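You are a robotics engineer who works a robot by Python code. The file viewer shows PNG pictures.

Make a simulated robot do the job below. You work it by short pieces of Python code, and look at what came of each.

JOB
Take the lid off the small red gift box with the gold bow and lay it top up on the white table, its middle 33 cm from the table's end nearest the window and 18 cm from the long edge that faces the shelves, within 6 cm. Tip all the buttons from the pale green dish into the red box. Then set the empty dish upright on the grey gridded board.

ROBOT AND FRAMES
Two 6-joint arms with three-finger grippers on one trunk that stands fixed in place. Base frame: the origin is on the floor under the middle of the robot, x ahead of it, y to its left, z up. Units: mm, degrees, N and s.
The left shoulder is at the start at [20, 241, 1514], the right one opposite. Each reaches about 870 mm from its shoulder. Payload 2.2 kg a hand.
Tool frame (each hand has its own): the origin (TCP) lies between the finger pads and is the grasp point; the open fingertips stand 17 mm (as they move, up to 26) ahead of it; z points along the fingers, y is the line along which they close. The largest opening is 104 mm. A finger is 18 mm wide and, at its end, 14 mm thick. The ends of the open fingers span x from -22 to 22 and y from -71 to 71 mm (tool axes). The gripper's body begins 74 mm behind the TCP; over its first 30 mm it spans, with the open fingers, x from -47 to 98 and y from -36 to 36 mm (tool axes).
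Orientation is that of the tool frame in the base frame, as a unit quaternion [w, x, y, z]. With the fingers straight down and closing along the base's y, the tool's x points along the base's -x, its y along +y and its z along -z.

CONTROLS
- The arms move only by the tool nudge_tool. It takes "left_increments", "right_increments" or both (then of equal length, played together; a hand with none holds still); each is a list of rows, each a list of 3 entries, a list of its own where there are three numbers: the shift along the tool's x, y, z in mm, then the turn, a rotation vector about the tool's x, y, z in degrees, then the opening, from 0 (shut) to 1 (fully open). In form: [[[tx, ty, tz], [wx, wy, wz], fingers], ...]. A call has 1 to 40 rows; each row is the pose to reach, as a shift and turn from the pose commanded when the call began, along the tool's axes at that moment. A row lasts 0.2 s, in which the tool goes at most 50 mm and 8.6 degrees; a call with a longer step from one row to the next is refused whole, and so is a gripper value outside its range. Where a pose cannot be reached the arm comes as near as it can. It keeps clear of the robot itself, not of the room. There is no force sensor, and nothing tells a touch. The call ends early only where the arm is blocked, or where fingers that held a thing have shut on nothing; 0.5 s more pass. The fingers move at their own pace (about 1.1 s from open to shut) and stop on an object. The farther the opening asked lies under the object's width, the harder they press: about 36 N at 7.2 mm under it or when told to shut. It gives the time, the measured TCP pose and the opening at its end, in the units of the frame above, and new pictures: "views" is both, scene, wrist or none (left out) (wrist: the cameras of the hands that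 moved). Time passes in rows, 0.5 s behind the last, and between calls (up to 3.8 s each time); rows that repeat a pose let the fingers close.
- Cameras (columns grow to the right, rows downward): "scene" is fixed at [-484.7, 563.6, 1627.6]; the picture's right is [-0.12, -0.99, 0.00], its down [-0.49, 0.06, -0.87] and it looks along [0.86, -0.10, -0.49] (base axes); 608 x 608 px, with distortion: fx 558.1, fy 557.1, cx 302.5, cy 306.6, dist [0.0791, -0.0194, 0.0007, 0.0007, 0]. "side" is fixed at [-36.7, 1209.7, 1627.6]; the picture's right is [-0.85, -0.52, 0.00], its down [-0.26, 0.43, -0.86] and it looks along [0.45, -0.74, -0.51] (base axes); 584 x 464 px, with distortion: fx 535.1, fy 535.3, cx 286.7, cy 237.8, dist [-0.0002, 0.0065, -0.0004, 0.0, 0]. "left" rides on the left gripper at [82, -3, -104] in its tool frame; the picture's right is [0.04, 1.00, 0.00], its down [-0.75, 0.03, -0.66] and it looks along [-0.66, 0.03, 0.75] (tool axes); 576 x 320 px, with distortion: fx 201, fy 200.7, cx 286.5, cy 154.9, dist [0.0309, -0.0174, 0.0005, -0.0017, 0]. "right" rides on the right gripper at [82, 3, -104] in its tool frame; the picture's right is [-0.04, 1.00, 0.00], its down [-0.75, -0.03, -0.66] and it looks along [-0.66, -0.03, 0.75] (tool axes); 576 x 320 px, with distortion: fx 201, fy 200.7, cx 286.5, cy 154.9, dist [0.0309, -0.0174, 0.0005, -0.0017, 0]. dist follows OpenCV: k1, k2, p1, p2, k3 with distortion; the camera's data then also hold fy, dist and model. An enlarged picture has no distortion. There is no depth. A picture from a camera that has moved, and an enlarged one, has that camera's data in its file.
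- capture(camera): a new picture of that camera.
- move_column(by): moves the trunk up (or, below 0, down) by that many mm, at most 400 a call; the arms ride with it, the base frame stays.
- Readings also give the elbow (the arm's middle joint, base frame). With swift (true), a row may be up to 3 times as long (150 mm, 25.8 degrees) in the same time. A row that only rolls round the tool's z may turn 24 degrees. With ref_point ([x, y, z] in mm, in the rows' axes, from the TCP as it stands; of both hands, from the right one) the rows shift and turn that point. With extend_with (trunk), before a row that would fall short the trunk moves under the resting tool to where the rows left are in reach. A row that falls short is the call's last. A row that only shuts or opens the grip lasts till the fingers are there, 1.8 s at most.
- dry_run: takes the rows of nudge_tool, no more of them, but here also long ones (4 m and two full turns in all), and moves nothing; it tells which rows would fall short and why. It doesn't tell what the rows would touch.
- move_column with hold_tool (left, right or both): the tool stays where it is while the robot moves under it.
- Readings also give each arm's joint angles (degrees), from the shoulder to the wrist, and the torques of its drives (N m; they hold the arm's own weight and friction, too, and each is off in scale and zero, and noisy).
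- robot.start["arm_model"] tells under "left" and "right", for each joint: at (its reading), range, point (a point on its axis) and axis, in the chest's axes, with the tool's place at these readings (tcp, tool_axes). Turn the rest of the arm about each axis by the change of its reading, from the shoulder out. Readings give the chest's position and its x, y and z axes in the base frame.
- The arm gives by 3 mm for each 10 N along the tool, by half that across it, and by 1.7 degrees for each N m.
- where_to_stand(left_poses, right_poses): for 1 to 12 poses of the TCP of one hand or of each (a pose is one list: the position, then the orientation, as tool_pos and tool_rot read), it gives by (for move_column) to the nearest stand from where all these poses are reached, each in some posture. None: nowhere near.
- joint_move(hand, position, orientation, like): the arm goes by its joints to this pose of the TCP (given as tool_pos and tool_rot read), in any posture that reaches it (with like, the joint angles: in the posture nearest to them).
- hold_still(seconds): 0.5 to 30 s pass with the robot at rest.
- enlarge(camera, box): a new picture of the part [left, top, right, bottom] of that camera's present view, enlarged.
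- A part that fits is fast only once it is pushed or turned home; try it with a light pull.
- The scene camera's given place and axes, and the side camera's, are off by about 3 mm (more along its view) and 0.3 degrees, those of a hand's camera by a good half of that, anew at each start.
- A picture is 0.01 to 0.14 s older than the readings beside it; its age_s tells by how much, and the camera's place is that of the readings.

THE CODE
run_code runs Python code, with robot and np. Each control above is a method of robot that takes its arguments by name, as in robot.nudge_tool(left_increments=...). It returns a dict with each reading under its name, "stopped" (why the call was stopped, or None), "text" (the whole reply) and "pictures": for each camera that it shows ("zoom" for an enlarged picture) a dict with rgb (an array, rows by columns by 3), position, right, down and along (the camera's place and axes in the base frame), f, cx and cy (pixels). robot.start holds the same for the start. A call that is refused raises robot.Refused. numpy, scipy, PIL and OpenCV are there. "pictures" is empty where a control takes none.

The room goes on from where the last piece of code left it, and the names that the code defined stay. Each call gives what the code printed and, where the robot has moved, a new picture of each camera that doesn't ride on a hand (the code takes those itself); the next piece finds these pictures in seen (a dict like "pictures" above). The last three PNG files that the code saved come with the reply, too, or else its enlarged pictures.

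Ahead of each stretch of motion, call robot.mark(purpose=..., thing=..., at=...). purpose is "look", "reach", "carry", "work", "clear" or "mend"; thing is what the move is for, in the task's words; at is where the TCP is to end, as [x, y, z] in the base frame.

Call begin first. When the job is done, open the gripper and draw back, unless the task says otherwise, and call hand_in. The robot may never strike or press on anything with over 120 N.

Request:
begin()

```text
The code runs in /workdir/runs/start0.
time: 0.0
left_tool_pos: [378.2, 527.9, 1408.6]
left_tool_rot: [0.0, 0.0, 1.0, 0.0]
left_gripper_width: 104.0
left_joint angles: [-4.6, 115.4, 0.0, 100.1, 114.3, -81.1, 9.3]
left_joint torques: [8.27, 13.99, -0.39, -5.27, 0.04, 0.06, 0.01]
left_elbow: [62.2, 549.9, 1656.2]
right_tool_pos: [515.1, -240.5, 1116.7]
right_tool_rot: [0.0, 0.0, 1.0, 0.0]
right_gripper_width: 104.1
right_joint angles: [29.0, 0.0, 0.0, 85.0, 0.0, -114.0, 0.0]
right_joint torques: [16.71, -0.8, 0.04, 8.1, -0.03, 0.16, 0.03]
right_elbow: [213.5, -239.7, 1229.3]
trunk travel left (down, up): [-706.0, 36.0]
chest position: [0.3, 1.1, 1514.1]
chest axes: [[1.0, 0.0, -0.0006], [0.0, 1.0, -0.0002], [0.0006, 0.0002, 1.0]]
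at 0 s; pictures: scene, side
```

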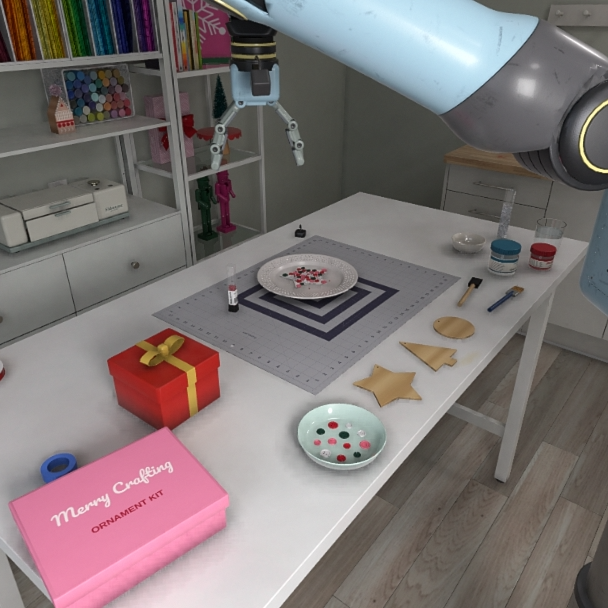

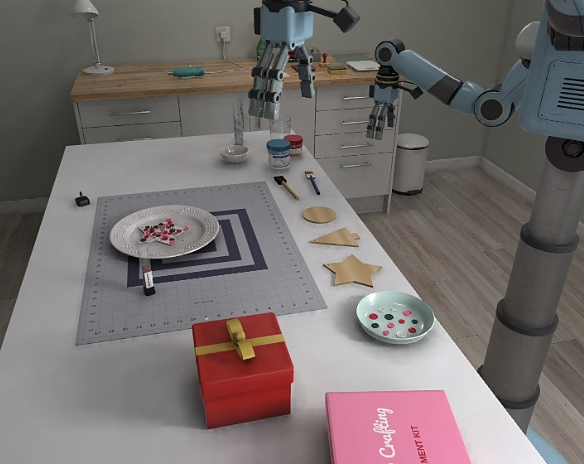

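```python
import json
from PIL import Image
print(robot.start.keys())
print(robot.start['text'])
print(robot.start['arm_model'])
for k,v in robot.start['pictures'].items():
    print(k,{a:b for a,b in v.items() if a!='rgb'})
for c in ['left','right']:
    r=robot.capture(camera=c)
    p=r['pictures'][c]
    print({a:b for a,b in p.items() if a!='rgb'})
    Image.fromarray(p['rgb']).resize((1152,640),Image.LANCZOS).save(c+'.png')
```

```text
dict_keys(['stopped', 'text', 'time', 'left_tool_pos', 'left_tool_rot', 'left_gripper_width', 'left_joint angles', 'left_joint torques', 'left_elbow', 'right_tool_pos', 'right_tool_rot', 'right_gripper_width', 'right_joint angles', 'right_joint torques', 'right_elbow', 'trunk travel left (down, up)', 'chest position', 'chest axes', 'pictures', 'arm_model'])
time: 0.0
left_tool_pos: [378.2, 527.9, 1408.6]
left_tool_rot: [0.0, 0.0, 1.0, 0.0]
left_gripper_width: 104.0
left_joint angles: [-4.6, 115.4, 0.0, 100.1, 114.3, -81.1, 9.3]
left_joint torques: [8.27, 13.99, -0.39, -5.27, 0.04, 0.06, 0.01]
left_elbow: [62.2, 549.9, 1656.2]
right_tool_pos: [515.1, -240.5, 1116.7]
right_tool_rot: [0.0, 0.0, 1.0, 0.0]
right_gripper_width: 104.1
right_joint angles: [29.0, 0.0, 0.0, 85.0, 0.0, -114.0, 0.0]
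right_joint torques: [16.71, -0.8, 0.04, 8.1, -0.03, 0.16, 0.03]
right_elbow: [213.5, -239.7, 1229.3]
trunk travel left (down, up): [-706.0, 36.0]
chest position: [0.3, 1.1, 1514.1]
chest axes: [[1.0, 0.0, -0.0006], [0.0, 1.0, -0.0002], [0.0006, 0.0002, 1.0]]
{'left': {'at': [-4.62, 115.4, 0.0, 100.15, 114.31, -81.09, 9.27], 'range': [[-66.0, 170.0], [-23.0, 147.0], [0.0, 0.0], [2.0, 144.0], [-164.0, 164.0], [-115.0, 115.0], [-172.0, 172.0]], 'point': [[19.5, 169.9, 0.3], [19.5, 240.9, 0.3], [23.0, 333.9, 44.3], [61.6, 550.9, 144.7], [166.9, 561.8, 141.4], [376.9, 527.5, 108.2], [376.9, 527.5, 53.2]], 'axis': [[0.0, -1.0, -0.0002], [0.9968, 0.0, -0.0802], [0.0, 0.0, 0.0], [-0.0724, 0.4292, -0.9003], [-0.9751, 0.1591, 0.1543], [-0.1611, -0.9869, -0.0002], [-0.0006, -0.0001, 1.0]], 'slides': [False, False, False, False, False, False, False], 'tcp': [377.0, 527.6, -104.0], 'tool_axes': [[-1.0, -0.0001, -0.0006], [-0.0001, 1.0, 0.0001], [0.0006, 0.0001, -1.0]]}, 'right': {'at': [29.01, 0.0, 0.0, 84.98, 0.0, -113.98, 0.0], 'range': [[-66.0, 170.0], [-23.0, 147.0], [0.0, 0.0], [2.0, 144.0], [-164.0, 164.0], [-115.0, 115.0], [-172.0, 172.0]], 'point': [[19.5, -170.5, 0.2], [19.5, -241.5, 0.2], [69.5, -241.5, -89.8], [212.7, -241.4, -285.1], [317.6, -241.4, -271.6], [514.4, -241.4, -184.0], [514.4, -241.4, -239.0]], 'axis': [[0.0, -1.0, -0.0002], [-0.8743, 0.0001, -0.4853], [0.0, 0.0, 0.0], [0.0, -1.0, -0.0002], [0.9134, -0.0001, 0.407], [0.0, -1.0, -0.0001], [0.0006, 0.0001, -1.0]], 'slides': [False, False, False, False, False, False, False], 'tcp': [514.6, -241.4, -396.1], 'tool_axes': [[-1.0, 0.0, -0.0006], [0.0, 1.0, 0.0001], [0.0006, 0.0001, -1.0]]}}
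scene {'position': array([-484.7,  563.6, 1627.6]), 'right': array([-0.1158, -0.9933,  0.    ]), 'down': array([-0.4897,  0.0571, -0.87  ]), 'along': array([ 0.8641, -0.1007, -0.4931]), 'f': 558.1, 'cx': 302.5, 'cy': 306.6, 'fy': 557.1, 'dist': array([ 0.0791, -0.0194,  0.0007,  0.0007,  0.    ]), 'model': 'radial', 'age_s': 0.02}
right {'position': array([ 433. , -237.2, 1221.7]), 'right': array([ 0.0391,  0.9992, -0.0011]), 'down': array([ 0.7539, -0.0288,  0.6564]), 'along': array([ 0.6558, -0.0266, -0.7544]), 'f': 201.0, 'cx': 286.5, 'cy': 154.9, 'fy': 200.7, 'dist': array([ 0.0309, -0.0174,  0.0005, -0.0017,  0.    ]), 'model': 'radial', 'age_s': 0.033}
left {'position': array([ 297.6,  524.1, 1512.1]), 'right': array([-3.930e-02,  9.992e-01,  7.000e-04]), 'down': array([0.7537, 0.0292, 0.6566]), 'along': array([ 0.656 ,  0.0264, -0.7543]), 'f': 201.0, 'cx': 286.5, 'cy': 154.9, 'fy': 200.7, 'dist': array([ 0.0309, -0.0174,  0.0005, -0.0017,  0.    ]), 'model': 'radial', 'age_s': 0.031}
side {'position': array([ -36.7, 1209.7, 1627.6]), 'right': array([-0.8538, -0.5206,  0.    ]), 'down': array([-0.2629,  0.4312, -0.8631]), 'along': array([ 0.4493, -0.7369, -0.505 ]), 'f': 535.1, 'cx': 286.7, 'cy': 237.8, 'fy': 535.3, 'dist': array([-0.0002,  0.0065, -0.0004,  0.    ,  0.    ]), 'model': 'radial', 'age_s': 0.035}
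{'position': array([ 297.6,  524.1, 1512.1]), 'right': array([-3.930e-02,  9.992e-01,  7.000e-04]), 'down': array([0.7537, 0.0292, 0.6566]), 'along': array([ 0.656 ,  0.0264, -0.7543]), 'f': 201.0, 'cx': 286.5, 'cy': 154.9, 'fy': 200.7, 'dist': array([ 0.0309, -0.0174,  0.0005, -0.0017,  0.    ]), 'model': 'radial', 'age_s': 0.031}
{'position': array([ 433. , -237.2, 1221.7]), 'right': array([ 0.0391,  0.9992, -0.0011]), 'down': array([ 0.7539, -0.0288,  0.6564]), 'along': array([ 0.6558, -0.0266, -0.7544]), 'f': 201.0, 'cx': 286.5, 'cy': 154.9, 'fy': 200.7, 'dist': array([ 0.0309, -0.0174,  0.0005, -0.0017,  0.    ]), 'model': 'radial', 'age_s': 0.033}
at 0 s; pictures: left.png, right.png
```

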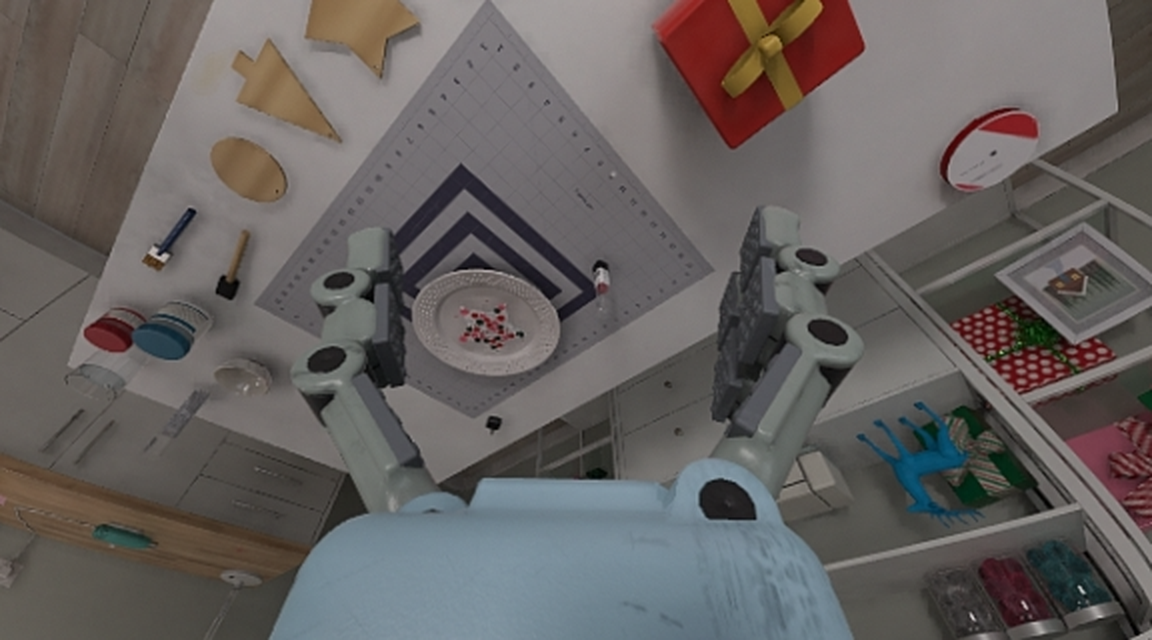

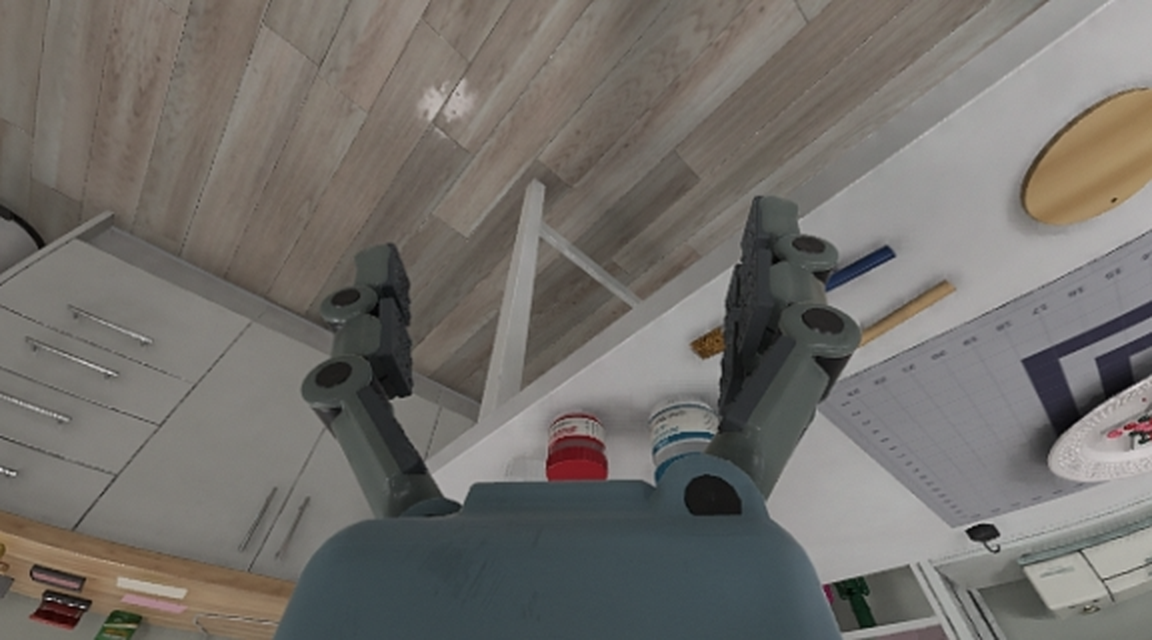

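```python
import cv2
from scipy.spatial.transform import Rotation as R
P0=dict(robot.start['pictures'])
def ray(p,uv):
    K=np.array([[p['f'],0,p['cx']],[0,p.get('fy',p['f']),p['cy']],[0,0,1.]])
    d=np.array(p.get('dist',np.zeros(5)),float) if p.get('dist',None) is not None else np.zeros(5)
    n=cv2.undistortPointsIter(np.array([[uv]],float),K,d,None,None,(3,100,1e-9))[0,0]
    v=n[0]*np.array(p['right'])+n[1]*np.array(p['down'])+np.array(p['along'])
    return np.array(p['position'],float),v/np.linalg.norm(v)
def onz(p,uv,z):
    o,v=ray(p,uv); return o+v*(z-o[2])/v[2]
def proj(p,X):
    X=np.atleast_2d(np.array(X,float))-np.array(p['position'])
    M=np.array([p['right'],p['down'],p['along']])
    c=X@M.T
    K=np.array([[p['f'],0,p['cx']],[0,p.get('fy',p['f']),p['cy']],[0,0,1.]])
    d=np.array(p.get('dist',np.zeros(5)),float) if p.get('dist',None) is not None else np.zeros(5)
    return cv2.projectPoints(c,np.zeros(3),np.zeros(3),K,d)[0][:,0]
def tri(*obs):
    A=np.zeros((3,3));b=np.zeros(3);rs=[]
    for p,uv in obs:
        o,v=ray(p,uv);M=np.eye(3)-np.outer(v,v);A+=M;b+=M@o;rs.append((o,M))
    X=np.linalg.solve(A,b)
    return X.round(1),[round(float(np.linalg.norm(M@(X-o))),1) for o,M in rs]
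Z={}
def zoom(name,cam,box):
    r=robot.enlarge(camera=cam,box=box);p=r['pictures']['zoom'];Z[name]=p
    Image.fromarray(p['rgb']).save(name+'.png')
    print(name,p['rgb'].shape,{a:b for a,b in p.items() if a!='rgb'})
    return p
zoom('box_sc','scene',[95,310,235,450])
zoom('box_si','side',[175,300,315,440])
zoom('box_l','left',[310,0,450,100])
```

```text
box_sc (608, 608, 3) {'position': array([-484.7,  563.6, 1627.6]), 'right': array([-0.1158, -0.9933,  0.    ]), 'down': array([-0.4897,  0.0571, -0.87  ]), 'along': array([ 0.8641, -0.1007, -0.4931]), 'f': 2434.4, 'cx': 898.5, 'cy': -14.7, 'age_s': 0.02}
box_si (462, 584, 3) {'position': array([ -36.7, 1209.7, 1627.6]), 'right': array([-0.8538, -0.5206,  0.    ]), 'down': array([-0.2629,  0.4312, -0.8631]), 'along': array([ 0.4493, -0.7369, -0.505 ]), 'f': 1765.3, 'cx': 429.6, 'cy': -205.2, 'age_s': 0.035}
box_l (320, 576, 3) {'position': array([ 297.6,  524.1, 1512.1]), 'right': array([-3.930e-02,  9.992e-01,  7.000e-04]), 'down': array([0.7537, 0.0292, 0.6566]), 'along': array([ 0.656 ,  0.0264, -0.7543]), 'f': 646.2, 'cx': -11.2, 'cy': 495.0, 'age_s': 0.031}
at 0 s; pictures: box_sc.png, box_si.png, box_l.png
```

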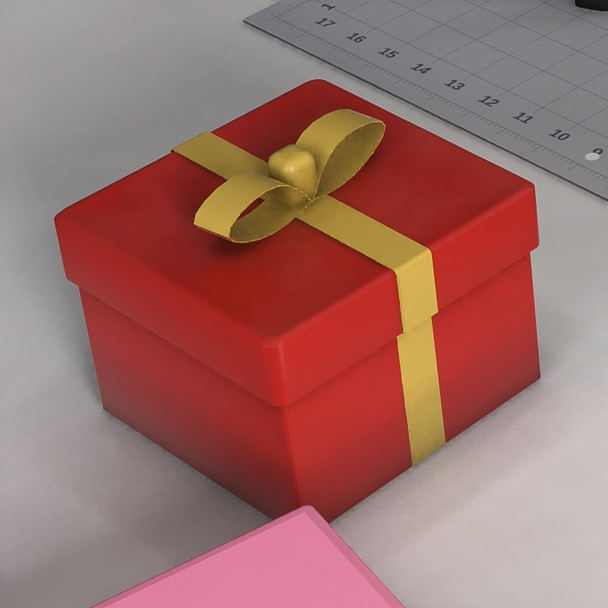

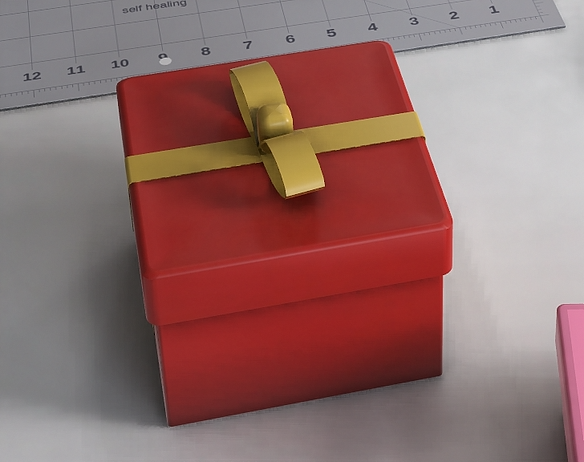

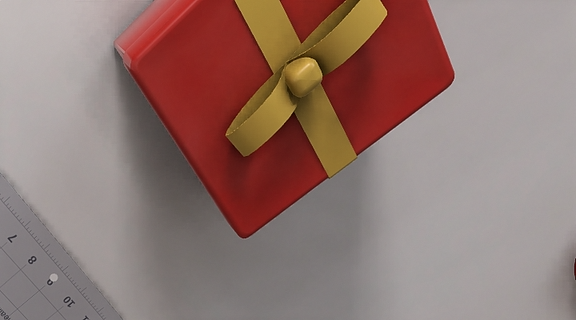

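```python
a,b,c=Z['box_sc'],Z['box_si'],Z['box_l']
print('A',tri((a,(318,78)),(b,(116,80)),(c,(243,240))))
print('B',tri((a,(536,183)),(b,(390,40)),(c,(129,66))))
print('C',tri((a,(275,346)),(b,(454,223))))
print('D',tri((a,(53,216)),(b,(142,274)),(c,(457,78))))
print('knot',tri((a,(292,165)),(b,(274,120)),(c,(303,77))))
print('knottop',tri((a,(292,155)),(b,(275,113)),(c,(305,75))))
print('botD',tri((a,(104,409)),(b,(168,427))))
print('lidlowC',tri((a,(283,406)),(b,(452,271))))
print('lidlowD',tri((a,(66,279)),(b,(148,325))))
print('dot',tri((a,(592,156)),(b,(165,61)),(c,(53,277))))
sc,si,l0,r0=P0['scene'],P0['side'],P0['left'],P0['right']
print('mat corners')
print(tri((sc,(152,314)),(si,(75,345)),(l0,(713/2,270/2))))
print(tri((sc,(316,395)),(si,(327,308)),(l0,(489/2,0/2))))
print(tri((sc,(460,277)),(si,(266,181)),(l0,(254/2,303/2)),(r0,(817/2,407/2))))
print(tri((sc,(316,235)),(si,(97,197)),(l0,(473/2,418/2)),(r0,(952/2,527/2))))
print('table far corners')
print(tri((sc,(360,192)),(si,(66,146))))
print(tri((sc,(590,243)),(l0,(67/2,364/2))))
zoom('dish_sc','scene',[285,385,400,490])
zoom('dish_si','side',[345,275,445,360])
zoom('l_end','left',[420,0,576,130])
```

```text
A (array([ 450.3,  708.2, 1063.9]), [3.5, 1.3, 3.4])
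B (array([ 352.5,  611.5, 1065.8]), [3.7, 0.8, 3.5])
C (array([ 255.4,  709.4, 1067.8]), [0.7, 0.7])
D (array([ 352.7,  804.6, 1066.1]), [2.6, 2.7, 3.3])
knot (array([ 353.1,  707.9, 1082. ]), [3.4, 1.2, 3.6])
knottop (array([ 352.1,  707.3, 1086.7]), [3.5, 1.3, 4.2])
botD (array([351.7, 801.9, 968.9]), [1.3, 1.3])
lidlowC (array([ 255.9,  710.1, 1039.1]), [0.6, 0.6])
lidlowD (array([ 352.7,  806.2, 1036.9]), [2.0, 2.0])
dot (array([520.7, 593.1, 967.6]), [4.3, 1.0, 4.4])
mat corners
(array([678.4, 776.8, 966. ]), [4.9, 1.2, 5.0])
(array([337.3, 439.8, 966.4]), [2.6, 1.0, 3.2])
(array([777.1,  -4.1, 972.4]), [6.0, 3.4, 5.7, 8.7])
(array([1124.6,  327.8,  964.6]), [6.0, 2.0, 6.7, 2.1])
table far corners
(array([1521.9,  111.9,  967.2]), [2.6, 2.6])
(array([ 942.6, -446.5,  974.1]), [2.8, 2.8])
dish_sc (608, 608, 3) {'position': array([-484.7,  563.6, 1627.6]), 'right': array([-0.1158, -0.9933,  0.    ]), 'down': array([-0.4897,  0.0571, -0.87  ]), 'along': array([ 0.8641, -0.1007, -0.4931]), 'f': 2964.1, 'cx': 92.6, 'cy': -387.3, 'age_s': 0.02}
dish_si (462, 584, 3) {'position': array([ -36.7, 1209.7, 1627.6]), 'right': array([-0.8538, -0.5206,  0.    ]), 'down': array([-0.2629,  0.4312, -0.8631]), 'along': array([ 0.4493, -0.7369, -0.505 ]), 'f': 2908.4, 'cx': -296.6, 'cy': -202.1, 'age_s': 0.035}
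l_end (320, 576, 3) {'position': array([ 297.6,  524.1, 1512.1]), 'right': array([-3.930e-02,  9.992e-01,  7.000e-04]), 'down': array([0.7537, 0.0292, 0.6566]), 'along': array([ 0.656 ,  0.0264, -0.7543]), 'f': 441.3, 'cx': -174.1, 'cy': 374.3, 'age_s': 0.031}
at 0 s; pictures: dish_sc.png, dish_si.png, l_end.png
```

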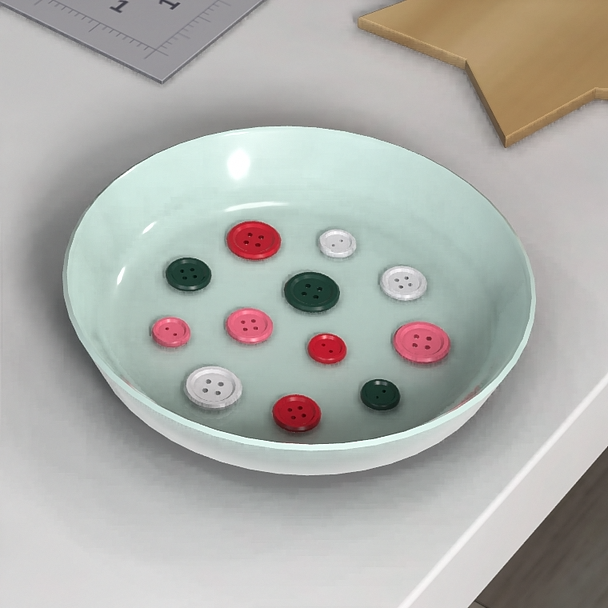

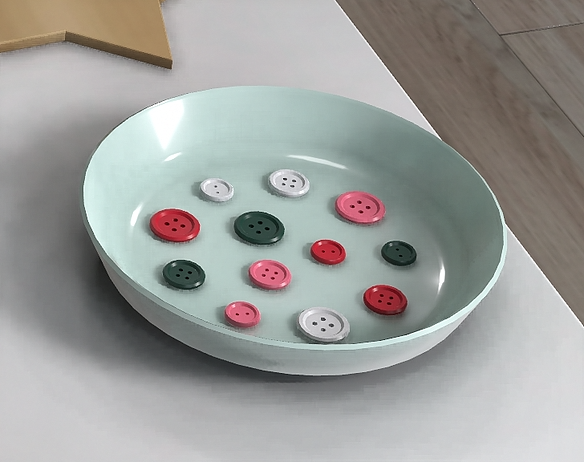

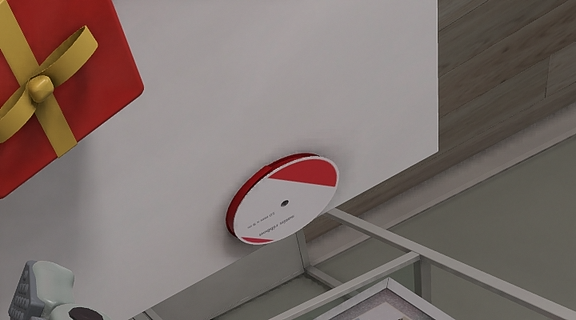

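```python
zoom('knot_sc','scene',[130,320,195,385])
zoom('knot_si','side',[205,310,275,365])
zoom('grip_si','side',[220,0,370,125])
```

```text
knot_sc (608, 608, 3) {'position': array([-484.7,  563.6, 1627.6]), 'right': array([-0.1158, -0.9933,  0.    ]), 'down': array([-0.4897,  0.0571, -0.87  ]), 'along': array([ 0.8641, -0.1007, -0.4931]), 'f': 5235.2, 'cx': 1610.0, 'cy': -125.1, 'age_s': 0.02}
knot_si (462, 584, 3) {'position': array([ -36.7, 1209.7, 1627.6]), 'right': array([-0.8538, -0.5206,  0.    ]), 'down': array([-0.2629,  0.4312, -0.8631]), 'along': array([ 0.4493, -0.7369, -0.505 ]), 'f': 4462.3, 'cx': 681.2, 'cy': -600.2, 'age_s': 0.035}
grip_si (462, 584, 3) {'position': array([ -36.7, 1209.7, 1627.6]), 'right': array([-0.8538, -0.5206,  0.    ]), 'down': array([-0.2629,  0.4312, -0.8631]), 'along': array([ 0.4493, -0.7369, -0.505 ]), 'f': 1982.1, 'cx': 261.3, 'cy': 879.6, 'age_s': 0.035}
at 0 s; pictures: knot_sc.png, knot_si.png, grip_si.png
```

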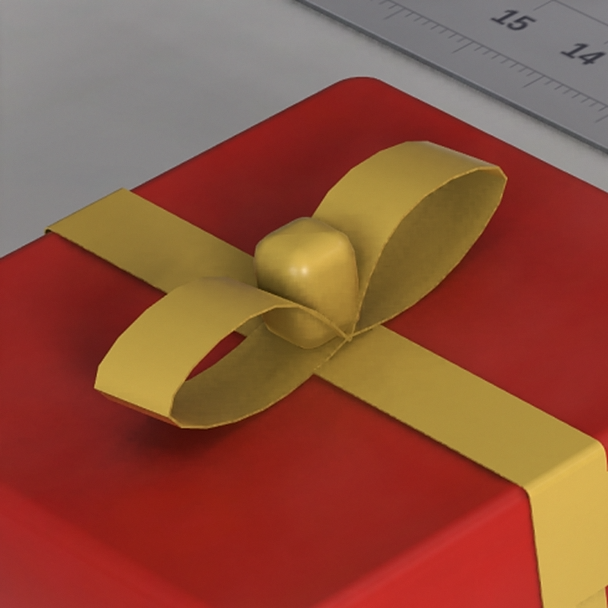

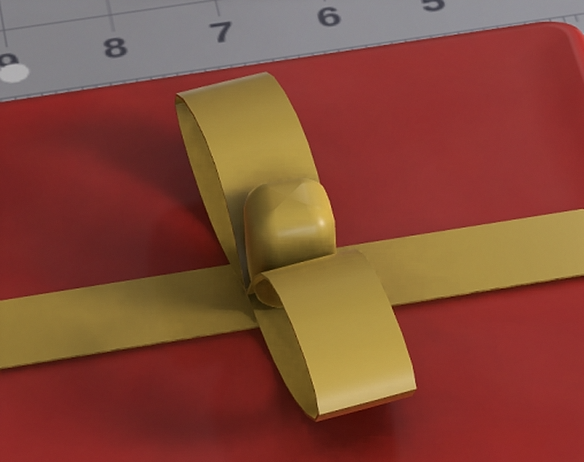

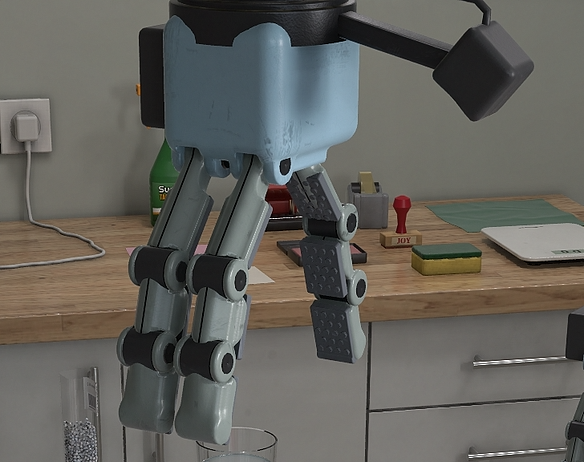

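```python
zoom('grip_sc','scene',[170,0,350,180])
zoom('knot_l','left',[350,0,420,52])
zoom('gripr_si','side',[340,30,460,145])
```

```text
grip_sc (608, 608, 3) {'position': array([-484.7,  563.6, 1627.6]), 'right': array([-0.1158, -0.9933,  0.    ]), 'down': array([-0.4897,  0.0571, -0.87  ]), 'along': array([ 0.8641, -0.1007, -0.4931]), 'f': 1897.6, 'cx': 447.1, 'cy': 1024.9, 'age_s': 0.02}
knot_l (320, 576, 3) {'position': array([ 297.6,  524.1, 1512.1]), 'right': array([-3.930e-02,  9.992e-01,  7.000e-04]), 'down': array([0.7537, 0.0292, 0.6566]), 'along': array([ 0.656 ,  0.0264, -0.7543]), 'f': 1248.4, 'cx': -319.1, 'cy': 954.0, 'age_s': 0.031}
gripr_si (462, 584, 3) {'position': array([ -36.7, 1209.7, 1627.6]), 'right': array([-0.8538, -0.5206,  0.    ]), 'down': array([-0.2629,  0.4312, -0.8631]), 'along': array([ 0.4493, -0.7369, -0.505 ]), 'f': 2152.0, 'cx': -163.7, 'cy': 834.8, 'age_s': 0.035}
at 0 s; pictures: grip_sc.png, knot_l.png, gripr_si.png
```

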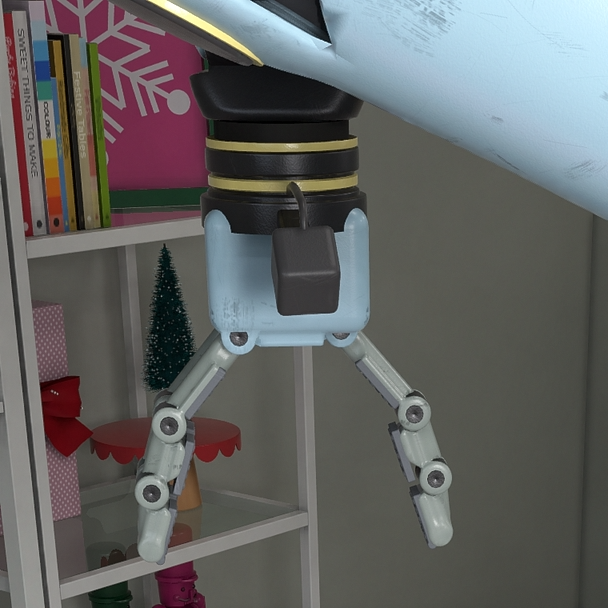

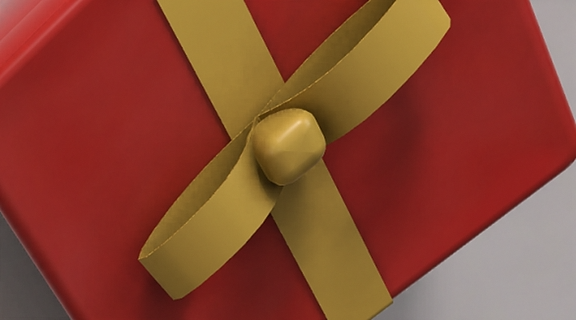

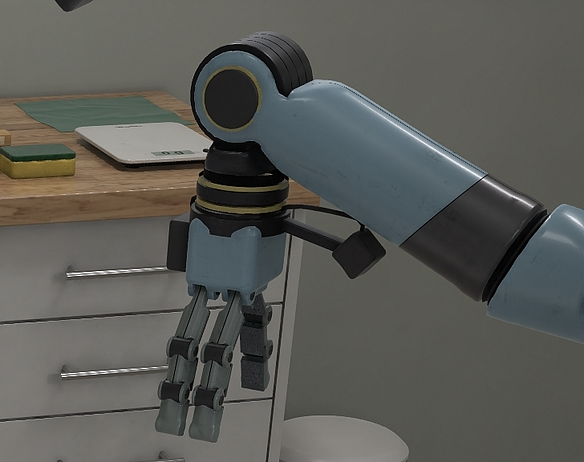

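```python
from scipy.optimize import least_squares
a,b=Z['dish_sc'],Z['dish_si']
pairs=[((253,239),(175,224)),((337,242),(216,188)),((403,281),(289,181)),((422,341),(360,206)),((380,393),(399,251)),((296,411),(385,298)),((213,386),(323,323)),((171,331),(241,313)),((188,272),(184,272)),((311,290),(259,226)),((249,324),(269,273)),((327,347),(328,250))]
for u,v in pairs: print(tri((a,u),(b,v)))
rim_a=[(63,275),(75,232),(110,182),(165,148),(230,130),(290,126),(360,135),(430,160),(490,202),(525,252),(536,305),(522,357),(480,402),(420,434),(360,448),(300,450),(230,438),(160,408),(105,367),(73,320)]
rim_b=[(81,195),(92,155),(130,117),(190,93),(260,85),(330,92),(400,115),(460,155),(497,200),(507,240),(495,283),(455,321),(400,343),(330,351),(260,343),(190,319),(130,280),(95,238)]
def res(x):
    o=[]
    for p,pts in((a,rim_a),(b,rim_b)):
        for uv in pts:
            X=onz(p,uv,x[2]);o.append(np.hypot(*(X[:2]-x[:2]))-x[3])
    return o
s=least_squares(res,[200,420,1000,80]);print('rim',s.x,np.round(s.fun,1))
zt=967.5
print('table: shelf edge')
for p,uv in [(sc,(0,349)),(sc,(186,268)),(sc,(360,192)),(si,(0,350)),(si,(66,146)),(Z['l_end'],(439,151)),(Z['l_end'],(132,320)),(Z['l_end'],(438,0))]:
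    X=onz(p,uv,zt);print(X.round(),round((X[0]+X[1])/2**.5),round((X[1]-X[0])/2**.5))
print('robot edge, end')
for p,uv in [(sc,(262,608)),(sc,(590,243)),(sc,(0,540)),(sc,(50,597)),(si,(540,464))]:
    X=onz(p,uv,zt);print(X.round(),round((X[0]+X[1])/2**.5),round((X[1]-X[0])/2**.5))
print('spool',onz(Z['l_end'],(285,203),zt+18),onz(Z['l_end'],(232,232),zt+18),onz(Z['l_end'],(338,170),zt+18))
print('pink', tri((sc,(166,427)),(si,(326,392))),tri((sc,(229,493)),(si,(444,390))))
print('tube', tri((sc,(233,310)),(si,(150,293))),tri((sc,(231,268)),(si,(143,250))))
print('plate',[onz(sc,uv,985).round() for uv in [(257,277),(308,299),(358,277),(308,254)]])
print('tape',onz(sc,(58,465),985))
```

```text
(array([244.6, 425.7, 974. ]), [0.7, 0.7])
(array([240.3, 398.8, 973.8]), [0.7, 0.7])
(array([219.2, 381.3, 974.1]), [0.6, 0.6])
(array([192.4, 380.9, 973.5]), [0.5, 0.5])
(array([171.5, 398.5, 973.8]), [0.6, 0.6])
(array([166.9, 425.3, 973.9]), [0.6, 0.6])
(array([180.4, 448.7, 973.8]), [0.6, 0.6])
(array([206.2, 458.1, 973.4]), [0.8, 0.8])
(array([231.2, 449.1, 974.4]), [0.7, 0.7])
(array([218.7, 411.3, 974. ]), [0.7, 0.7])
(array([206. , 433.4, 973.7]), [0.6, 0.6])
(array([193. , 410.9, 973.8]), [0.6, 0.6])
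rim [205.20793948 418.06544058 991.99967982  73.08691689] [ 0.8  0.1  0.7  0.5 -0.1 -0.6 -1.1 -1.3 -1.  -0.8 -0.   0.8  0.7  0.9
  0.8  0.6  0.  -0.8 -0.2  0.3  0.5  0.6  0.7  0.6  0.9  1.   0.6 -0.8
 -0.6 -0.8 -0.7 -0.4 -0.1  0.2  0.  -0.5 -0.9 -0.6]
table: shelf edge
[ 568. 1074.  968.] 1161 358
[921. 719. 968.] 1160 -143
[1513.  114.  968.] 1150 -989
[783. 856. 968.] 1159 52
[1528.  108.  968.] 1156 -1004
[ 408. 1226.  968.] 1156 579
[647. 991. 968.] 1159 243
[ 282. 1101.  968.] 978 579
robot edge, end
[-60. 564. 968.] 356 441
[ 951. -452.  968.] 353 -992
[ 82. 911. 968.] 702 586
[-12. 821. 968.] 572 589
[-87. 602. 968.] 364 487
spool [ 466.03246334 1074.78520981  985.5       ] [ 503.13813354 1034.9371728   985.5       ] [ 427.80782303 1107.93229055  985.5       ]
pink (array([ 207.5,  696.9, 1032. ]), [1.6, 1.6]) (array([  61.6,  600.2, 1031.9]), [0.4, 0.4])
tube (array([668.1, 593.8, 972.5]), [1.0, 1.0]) (array([ 670.3,  592.5, 1078.1]), [1.7, 1.7])
plate [array([809., 531., 985.]), array([677., 415., 985.]), array([779., 273., 985.]), array([937., 382., 985.])]
tape [194.35162545 862.64823026 985.        ]
at 0 s; pictures: none, as the robot has not moved
```

```python
def circ(c,r,z,n=90):
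    t=np.linspace(0,2*np.pi,n);return np.c_[c[0]+r*np.cos(t),c[1]+r*np.sin(t),np.full(n,z)]
def overlay(p,curves,name,s=2,dots=True):
    im=cv2.resize(p['rgb'],None,fx=s,fy=s,interpolation=cv2.INTER_CUBIC).copy()
    cols=[(255,0,0),(0,0,255),(0,160,0),(255,0,255),(255,128,0),(0,200,200)]
    for i,cv in enumerate(curves):
        uv=(proj(p,cv)+.5)*s-.5
        if dots:
            for q in uv: cv2.circle(im,(int(round(q[0])),int(round(q[1]))),1,cols[i%6],-1)
        else: cv2.polylines(im,[uv.round().astype(np.int32)],False,cols[i%6],1)
    Image.fromarray(im).save(name)
cs=[circ((205.2,418),73,992),circ((205.2,418),55,971),circ((205.2,418),65,975)]
overlay(a,cs,'o1.png');overlay(b,cs,'o2.png')
```

```text
at 0 s; pictures: o1.png, o2.png
```

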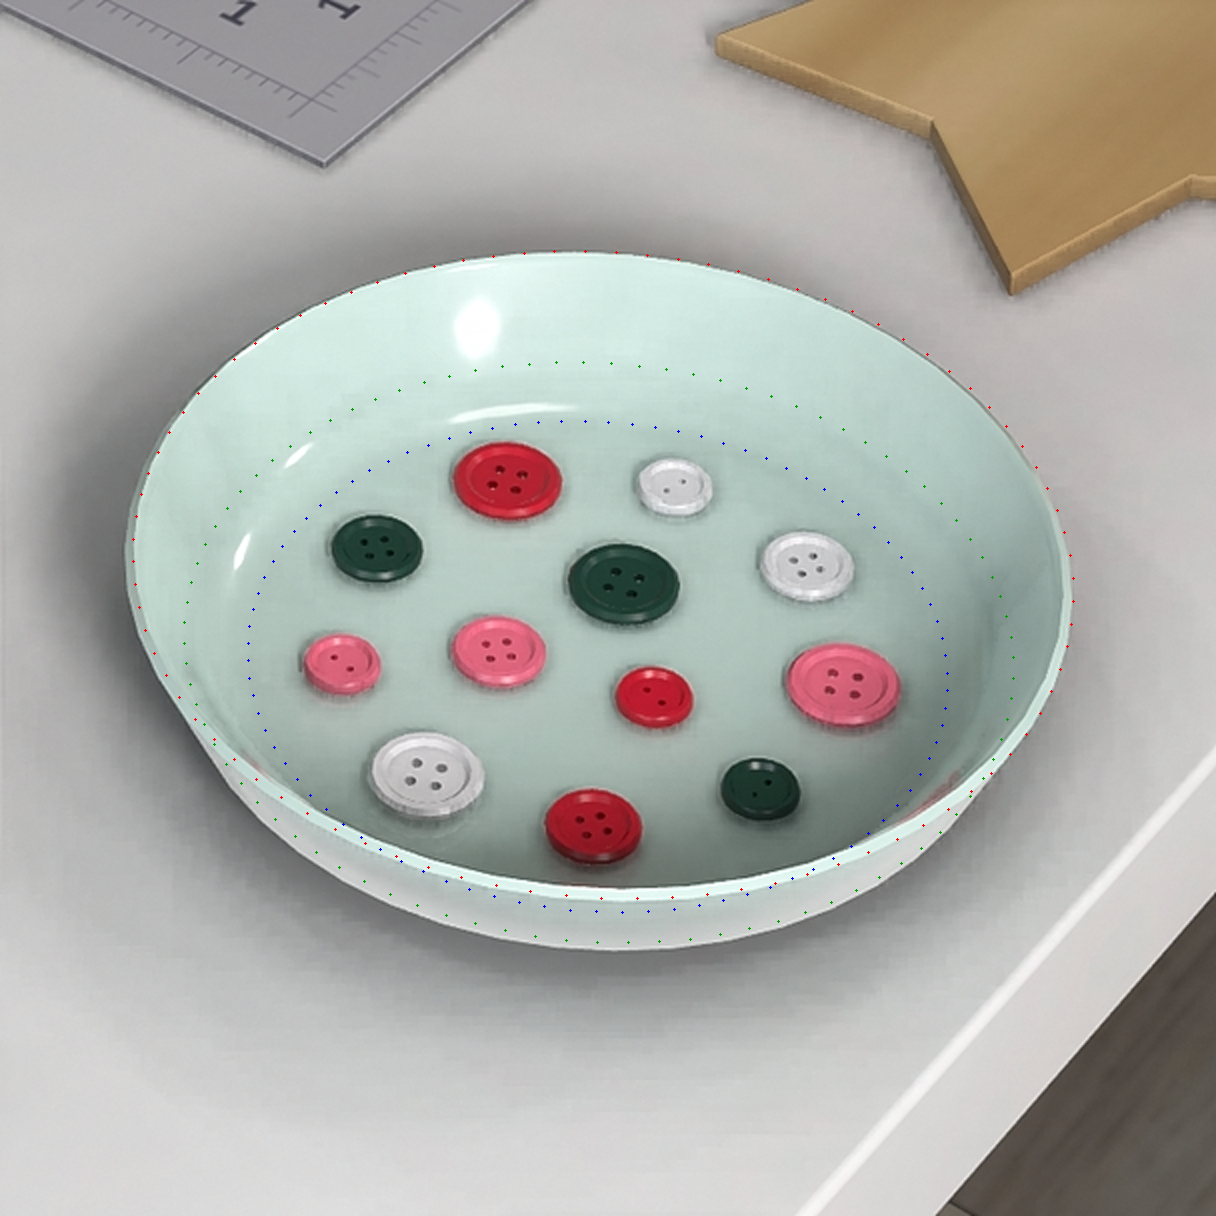

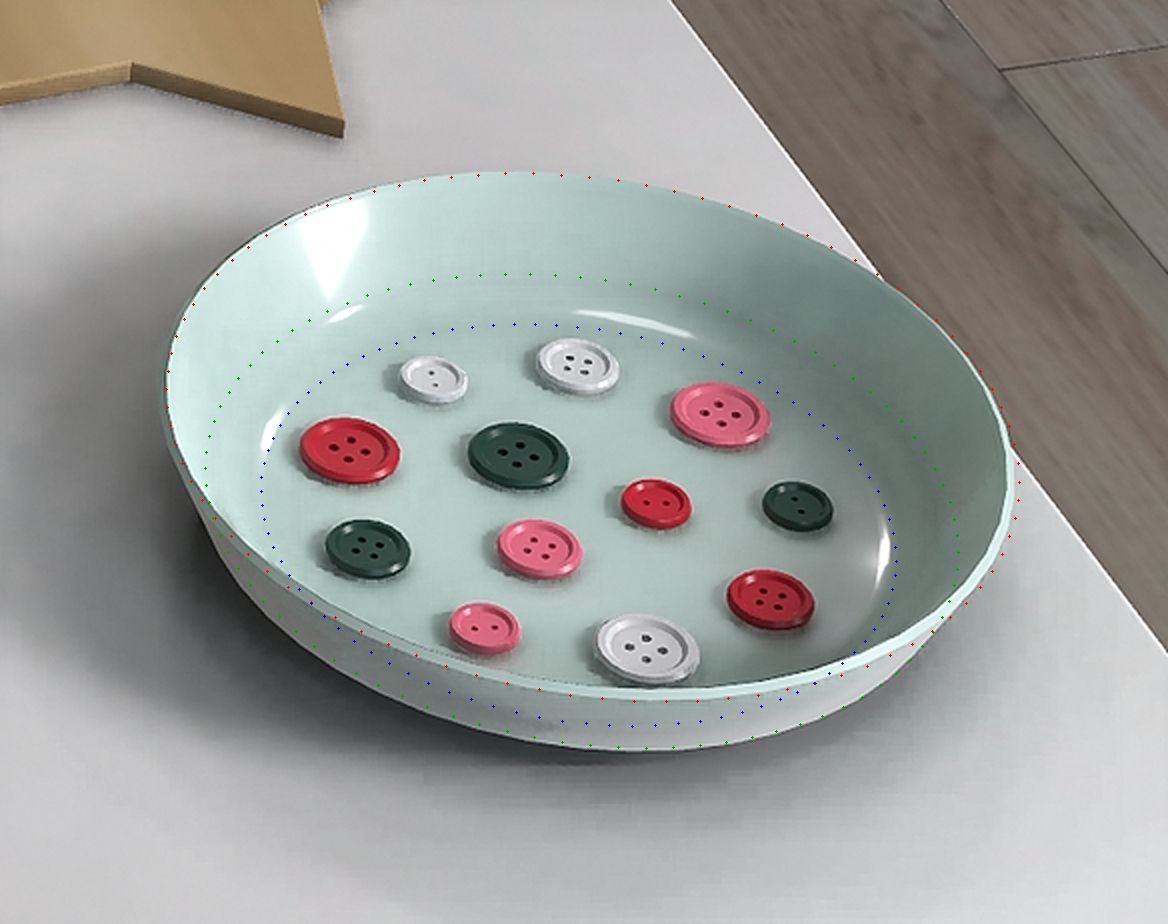

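```python
def q_of(M):
    x,y,z,w=R.from_matrix(M).as_quat();return [float(w),float(x),float(y),float(z)]
def M_of(q): return R.from_quat([q[1],q[2],q[3],q[0]]).as_matrix()
def Rz(d): return R.from_euler('z',d,degrees=True).as_matrix()
def Ry(d): return R.from_euler('y',d,degrees=True).as_matrix()
def Rx(d): return R.from_euler('x',d,degrees=True).as_matrix()
DOWN=np.diag([-1.,1,-1])
def ori(head,tilt,roll=0): # fingers lean toward heading by tilt
    return Rz(head)@Ry(-tilt)@DOWN@Rz(roll)
for tilt in [0,15,25,30,35,40,45,50]:
    r=robot.where_to_stand(left_poses=[[513,870,1030]+q_of(ori(52,tilt))])
    print(tilt,r['text'])
AM=robot.start['arm_model']['left']
idx=[0,1,3,4,5,6]
rng=np.array(AM['range'])[idx]
def fk(q,chest=np.array([.3,1.1,1514.1]),allp=False):
    T=np.eye(4);pts=[]
    for k,i in enumerate(idx):
        ax=np.array(AM['axis'][i]);ax=ax/np.linalg.norm(ax);p=np.array(AM['point'][i])
        pts.append(T[:3,:3]@p+T[:3,3]+chest)
        Rm=R.from_rotvec(ax*np.radians(q[k]-AM['at'][i])).as_matrix()
        A=np.eye(4);A[:3,:3]=Rm;A[:3,3]=p-Rm@p;T=T@A
    p=T[:3,:3]@np.array(AM['tcp'])+T[:3,3]+chest;M=T[:3,:3]@np.array(AM['tool_axes']).T
    return (p,M,pts) if allp else (p,M)
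def ik(p,M,q0,cz):
    ch=np.array([.3,1.1,cz])
    def f(q):
        a,b=fk(q,ch);return np.r_[a-p,R.from_matrix(b@M.T).as_rotvec()*300]
    s=least_squares(f,np.clip(q0,rng[:,0]+1e-3,rng[:,1]-1e-3),bounds=(rng[:,0],rng[:,1]),max_nfev=60)
    return s.x,np.linalg.norm(s.fun)
qs=np.array(AM['at'])[idx]
print(fk(qs))
```

```text
0 by: None
15 by: None
25 by: None
30 by: None
35 by: None
40 by: None
45 by: None
50 by: -400.0
(array([ 377.3,  528.7, 1410.1]), array([[-1.e+00, -1.e-04,  6.e-04],
       [-1.e-04,  1.e+00,  1.e-04],
       [-6.e-04,  1.e-04, -1.e+00]]))
at 0 s; pictures: scene, side
```

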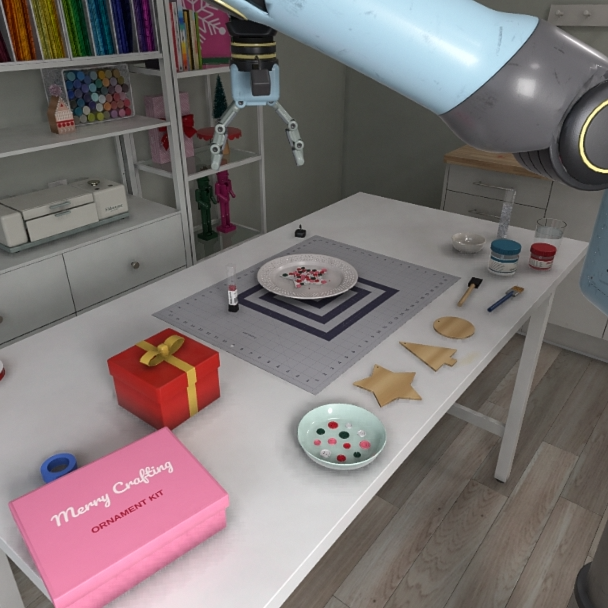

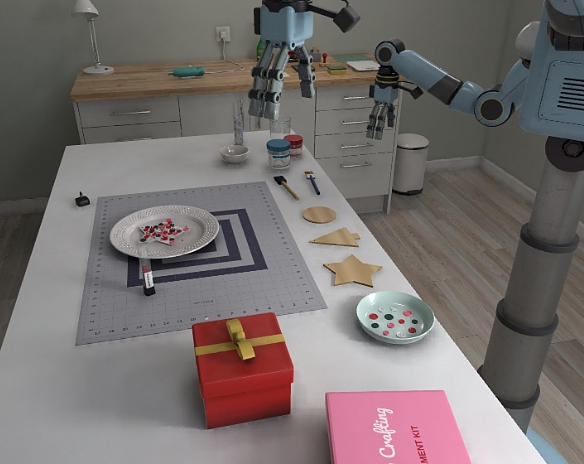

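```python
from scipy.spatial.transform import Slerp
def interp(p0,M0,p1,M1,n):
    rv=R.from_matrix(M1@M0.T).as_rotvec()
    return [(np.array(p0)+(np.array(p1)-np.array(p0))*t,R.from_rotvec(rv*t).as_matrix()@M0) for t in np.arange(1,n+1)/n]
def track(q,poses,cz,pr=True):
    out=[]
    for p,M in poses:
        q,e=ik(p,M,q,cz);out.append((q,e))
    if pr:
        pts=fk(q,np.array([.3,1.1,cz]),True)[2]
        print(q.round(),'maxerr',round(max(e for _,e in out),1),'elbow',pts[2].round(),'wrist',pts[4].round(),'d',round(np.linalg.norm(pts[4]-pts[1])))
    return q,out
p0=np.array(robot.start['left_tool_pos'])
def hv(h): return np.array([np.cos(np.radians(h)),np.sin(np.radians(h)),0])
phi=38
for h0,h1 in [(135,45),(-45,45)]:
    print(h0)
    Mg=ori(h0,phi,180);Mp=ori(h1,phi,180)
    pg=np.array([353,708,1066+15.5])+2*hv(h0)-26*Mg[:,2]
    pp=np.array([513,870,997+15.5])-10*hv(52)+2*hv(h1)-26*Mp[:,2]
    q,_=track(qs,interp(p0,DOWN,pg+[0,0,330],Mg,10),1514)
    q,_=track(q,[(pg,Mg)],1234)
    q,_=track(q,interp(pg+[0,0,50],Mg,pp+[0,0,100],Mp,10),1234)
    q,_=track(q,[(pp,Mp)],1234)
def rows_from(pc,Mc,poses,g):
    gs=g if hasattr(g,'__len__') else [g]*len(poses)
    return [[(Mc.T@(p-pc)).round(2).tolist(),np.degrees(R.from_matrix(Mc.T@M).as_rotvec()).round(3).tolist(),float(gg)] for (p,M),gg in zip(poses,gs)]
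for phi in [30,34,38,42]:
  for short in [0,10,20,30]:
    Mg=ori(135,phi,180);Mp=ori(50,phi,180)
    pg=np.array([353,708,1066+15.5])+2*hv(135)-26*Mg[:,2]
    pp=np.array([513,870,997+15.5])-short*hv(52)+2*hv(50)-26*Mp[:,2]
    up=np.array([0,0,280.])
    r=robot.dry_run(left_increments=rows_from(p0,DOWN,[(pg+up,Mg),(pg+up+[0,0,50],Mg),(pp+up+[0,0,60],Mp),(pp+up,Mp)],1))
    print(phi,short,round(np.linalg.norm(pp+up-212.2*Mp[:,2]-[20,242,1514])),r['text'][:300])
```

```text
135
[-33. 130.  71. 105. -91. -55.] maxerr 0.0 elbow [ 166.  504. 1684.] wrist [ 455.  606. 1599.] d 574
[-38. 129.  73. 105. -86. -51.] maxerr 0.0 elbow [ 176.  509. 1386.] wrist [ 455.  606. 1269.] d 568
[ -47.  122.   41.  138.  -40. -172.] maxerr 8.7 elbow [ 174.  532. 1338.] wrist [ 402.  751. 1298.] d 639
[ -59.  121.   44.  145.  -28. -172.] maxerr 11.1 elbow [ 188.  535. 1301.] wrist [ 402.  748. 1199.] d 635
-45
[  20.   90.   49.  115. -101.  101.] maxerr 5.3 elbow [  48.  585. 1525.] wrist [ 255.  815. 1600.] d 625
[  8.  90.  48. 122. -95.  96.] maxerr 12.3 elbow [  50.  585. 1239.] wrist [ 261.  821. 1270.] d 629
[-64. 126.  20. 164. -49. 172.] maxerr 11.5 elbow [ 212.  521. 1295.] wrist [ 408.  772. 1303.] d 661
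[-66. 122.  35. 164. -32. 172.] maxerr 10.4 elbow [ 200.  532. 1282.] wrist [ 399.  767. 1200.] d 648
30 0 682 left hand would fall short: row 3, 4 (row 3: joint 1 at its end (1 is at the shoulder); short by 27.0 mm and 10.0 degrees; no clear posture reaches the last pose from here; it does with the tool turned by [23.0, -19.0, 0.0] degrees about the base axes; with extend_with the robot looks for a place fr
30 10 672 left hand would fall short: row 3, 4 (row 3: joint 1, 6 at its end (1 is at the shoulder); short by 15.0 mm and 6.0 degrees; no clear posture reaches the last pose from here; it does with the tool turned by [23.0, -19.0, 0.0] degrees about the base axes; with extend_with the robot looks for a place 
30 20 662 left hand would fall short: row 3, 4 (row 3: joint 6 at its end (1 is at the shoulder); short by 8.0 mm and 3.0 degrees; no clear posture reaches the last pose from here; it does with the tool turned by [23.0, -19.0, 0.0] degrees about the base axes; with extend_with the robot looks for a place from
30 30 652 left hand would fall short: row 4 (row 4: joint 6 at its end (1 is at the shoulder); short by 10.0 mm and 0.0 degrees; another posture of the arm reaches the last pose; with extend_with the robot looks for a place from which the rows are in reach)
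34 0 668 left hand would fall short: row 3, 4 (row 3: joint 1, 6 at its end (1 is at the shoulder); short by 11.0 mm and 4.0 degrees; no clear posture reaches the last pose from here; it does with the tool turned by [23.0, -19.0, 0.0] degrees about the base axes; with extend_with the robot looks for a place 
34 10 658 left hand would fall short: row 3, 4 (row 3: joint 6 at its end (1 is at the shoulder); short by 5.0 mm and 2.0 degrees; another posture of the arm reaches the last pose; with extend_with the robot looks for a place from which the rows are in reach)
34 20 648 every row is in reach
34 30 638 every row is in reach
38 0 655 left hand would fall short: row 4 (row 4: joint 6 at its end (1 is at the shoulder); short by 41.0 mm and 1.0 degrees; another posture of the arm reaches the last pose; with extend_with the robot looks for a place from which the rows are in reach)
38 10 645 every row is in reach
38 20 635 every row is in reach
38 30 625 every row is in reach
42 0 643 every row is in reach
42 10 633 every row is in reach
42 20 623 every row is in reach
42 30 613 every row is in reach
at 0 s; pictures: scene, side
```

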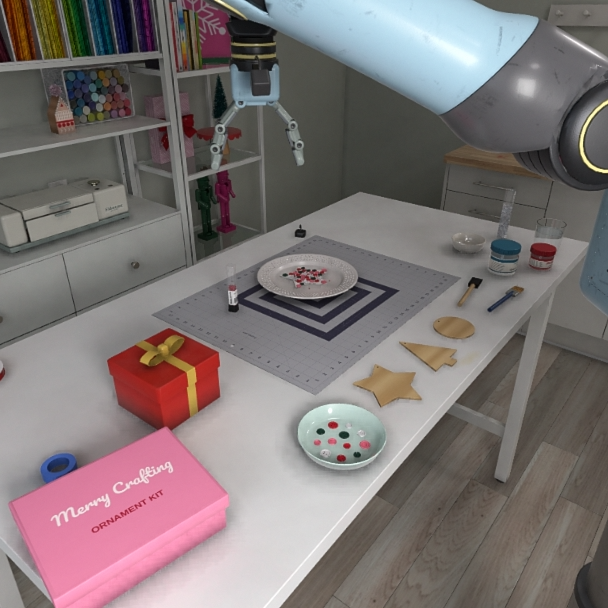

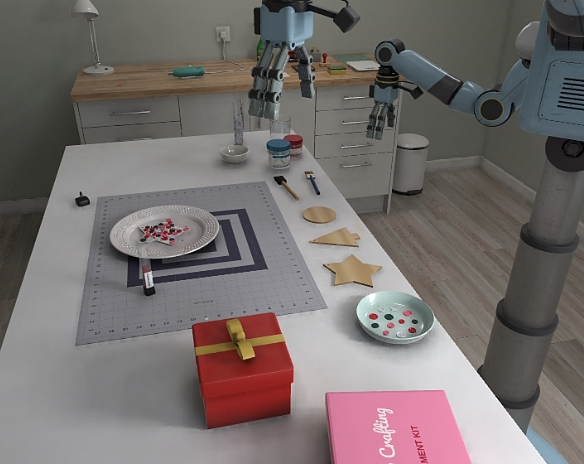

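```python
def margin(q): return float(np.min(np.minimum(q-rng[:,0],rng[:,1]-q)))
qg=np.array([-38,129,73,105,-86,-51.])
for phi in [36,38]:
 for cz in [1234,1274,1314]:
  for h1 in [55,62,69]:
   for short in [10,18]:
    Mg=ori(135,phi,180);Mp=ori(h1,phi,180)
    pg=np.array([353,708,1066+15.5])+2*hv(135)-26*Mg[:,2]
    pp=np.array([513,870,997+15.5])-short*hv(52)+2*hv(h1)-26*Mp[:,2]
    q,o=track(qg,[(pg,Mg)]+interp(pg+[0,0,50],Mg,pp+[0,0,115]-15*hv(45),Mp,4)+[(pp+[0,0,60],Mp),(pp,Mp)],cz,False)
    print(phi,cz,h1,short,q.round(),'err',round(max(e for _,e in o),1),'margin',round(min(margin(a) for a,_ in o)),'d',round(np.linalg.norm(pp-212.2*Mp[:,2]-[20,242,cz])))
```

```text
36 1234 55 10 [ -66.  125.   36.  149.  -35. -163.] err 4.2 margin 0 d 651
36 1234 55 18 [ -64.  125.   38.  145.  -34. -161.] err 0.0 margin 2 d 643
36 1234 62 10 [ -66.  127.   37.  141.  -36. -149.] err 7.3 margin 0 d 654
36 1234 62 18 [ -66.  127.   37.  141.  -36. -149.] err 0.4 margin 0 d 646
36 1234 69 10 [ -66.  128.   38.  135.  -38. -137.] err 12.5 margin 0 d 658
36 1234 69 18 [ -66.  128.   38.  134.  -38. -137.] err 5.6 margin 0 d 650
36 1274 55 10 [ -66.  124.   42.  143.  -28. -158.] err 15.7 margin 0 d 654
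36 1274 55 18 [ -66.  124.   43.  143.  -28. -157.] err 8.8 margin 0 d 646
36 1274 62 10 [ -66.  125.   43.  135.  -30. -143.] err 19.1 margin 0 d 657
36 1274 62 18 [ -66.  125.   44.  134.  -30. -142.] err 12.3 margin 0 d 649
36 1274 69 10 [ -66.  127.   44.  128.  -32. -130.] err 24.4 margin 0 d 661
36 1274 69 18 [ -66.  127.   44.  128.  -33. -130.] err 17.6 margin 0 d 653
36 1314 55 10 [ -66.  123.   48.  135.  -22. -150.] err 31.4 margin 0 d 660
36 1314 55 18 [ -66.  123.   49.  135.  -22. -149.] err 24.7 margin 0 d 652
36 1314 62 10 [ -66.  124.   49.  126.  -24. -135.] err 34.9 margin 0 d 662
36 1314 62 18 [ -66.  124.   50.  125.  -24. -134.] err 28.3 margin 0 d 654
36 1314 69 10 [ -66.  125.   50.  120.  -27. -122.] err 40.1 margin 0 d 667
36 1314 69 18 [ -66.  125.   50.  119.  -28. -121.] err 33.6 margin 0 d 659
38 1234 55 10 [ -66.  125.   37.  146.  -32. -161.] err 0.0 margin 0 d 645
38 1234 55 18 [ -61.  124.   43.  138.  -31. -155.] err 0.0 margin 5 d 637
38 1234 62 10 [ -66.  127.   38.  138.  -34. -147.] err 3.0 margin 0 d 647
38 1234 62 18 [ -64.  126.   41.  134.  -33. -144.] err 0.0 margin 2 d 639
38 1234 69 10 [ -66.  128.   39.  131.  -36. -134.] err 8.6 margin 0 d 652
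38 1234 69 18 [ -66.  128.   39.  131.  -37. -134.] err 1.7 margin 0 d 644
38 1274 55 10 [ -66.  124.   43.  140.  -25. -155.] err 11.9 margin 0 d 648
38 1274 55 18 [ -66.  124.   44.  140.  -26. -154.] err 5.0 margin 0 d 640
38 1274 62 10 [ -66.  125.   44.  131.  -28. -139.] err 15.5 margin 0 d 651
38 1274 62 18 [ -66.  125.   45.  130.  -28. -139.] err 8.7 margin 0 d 643
38 1274 69 10 [ -66.  127.   45.  124.  -31. -126.] err 21.2 margin 0 d 656
38 1274 69 18 [ -66.  127.   45.  123.  -31. -126.] err 14.5 margin 0 d 648
38 1314 55 10 [ -66.  122.   49.  131.  -20. -146.] err 28.3 margin 0 d 654
38 1314 55 18 [ -66.  122.   50.  130.  -20. -145.] err 21.6 margin 0 d 646
38 1314 62 10 [ -66.  124.   50.  121.  -23. -129.] err 32.0 margin 0 d 656
38 1314 62 18 [ -66.  124.   51.  120.  -23. -128.] err 25.5 margin 0 d 649
38 1314 69 10 [ -66.  125.   51.  115.  -26. -117.] err 37.6 margin 0 d 661
38 1314 69 18 [ -66.  125.   51.  114.  -26. -116.] err 31.1 margin 0 d 654
at 0 s; pictures: none, as the robot has not moved
```

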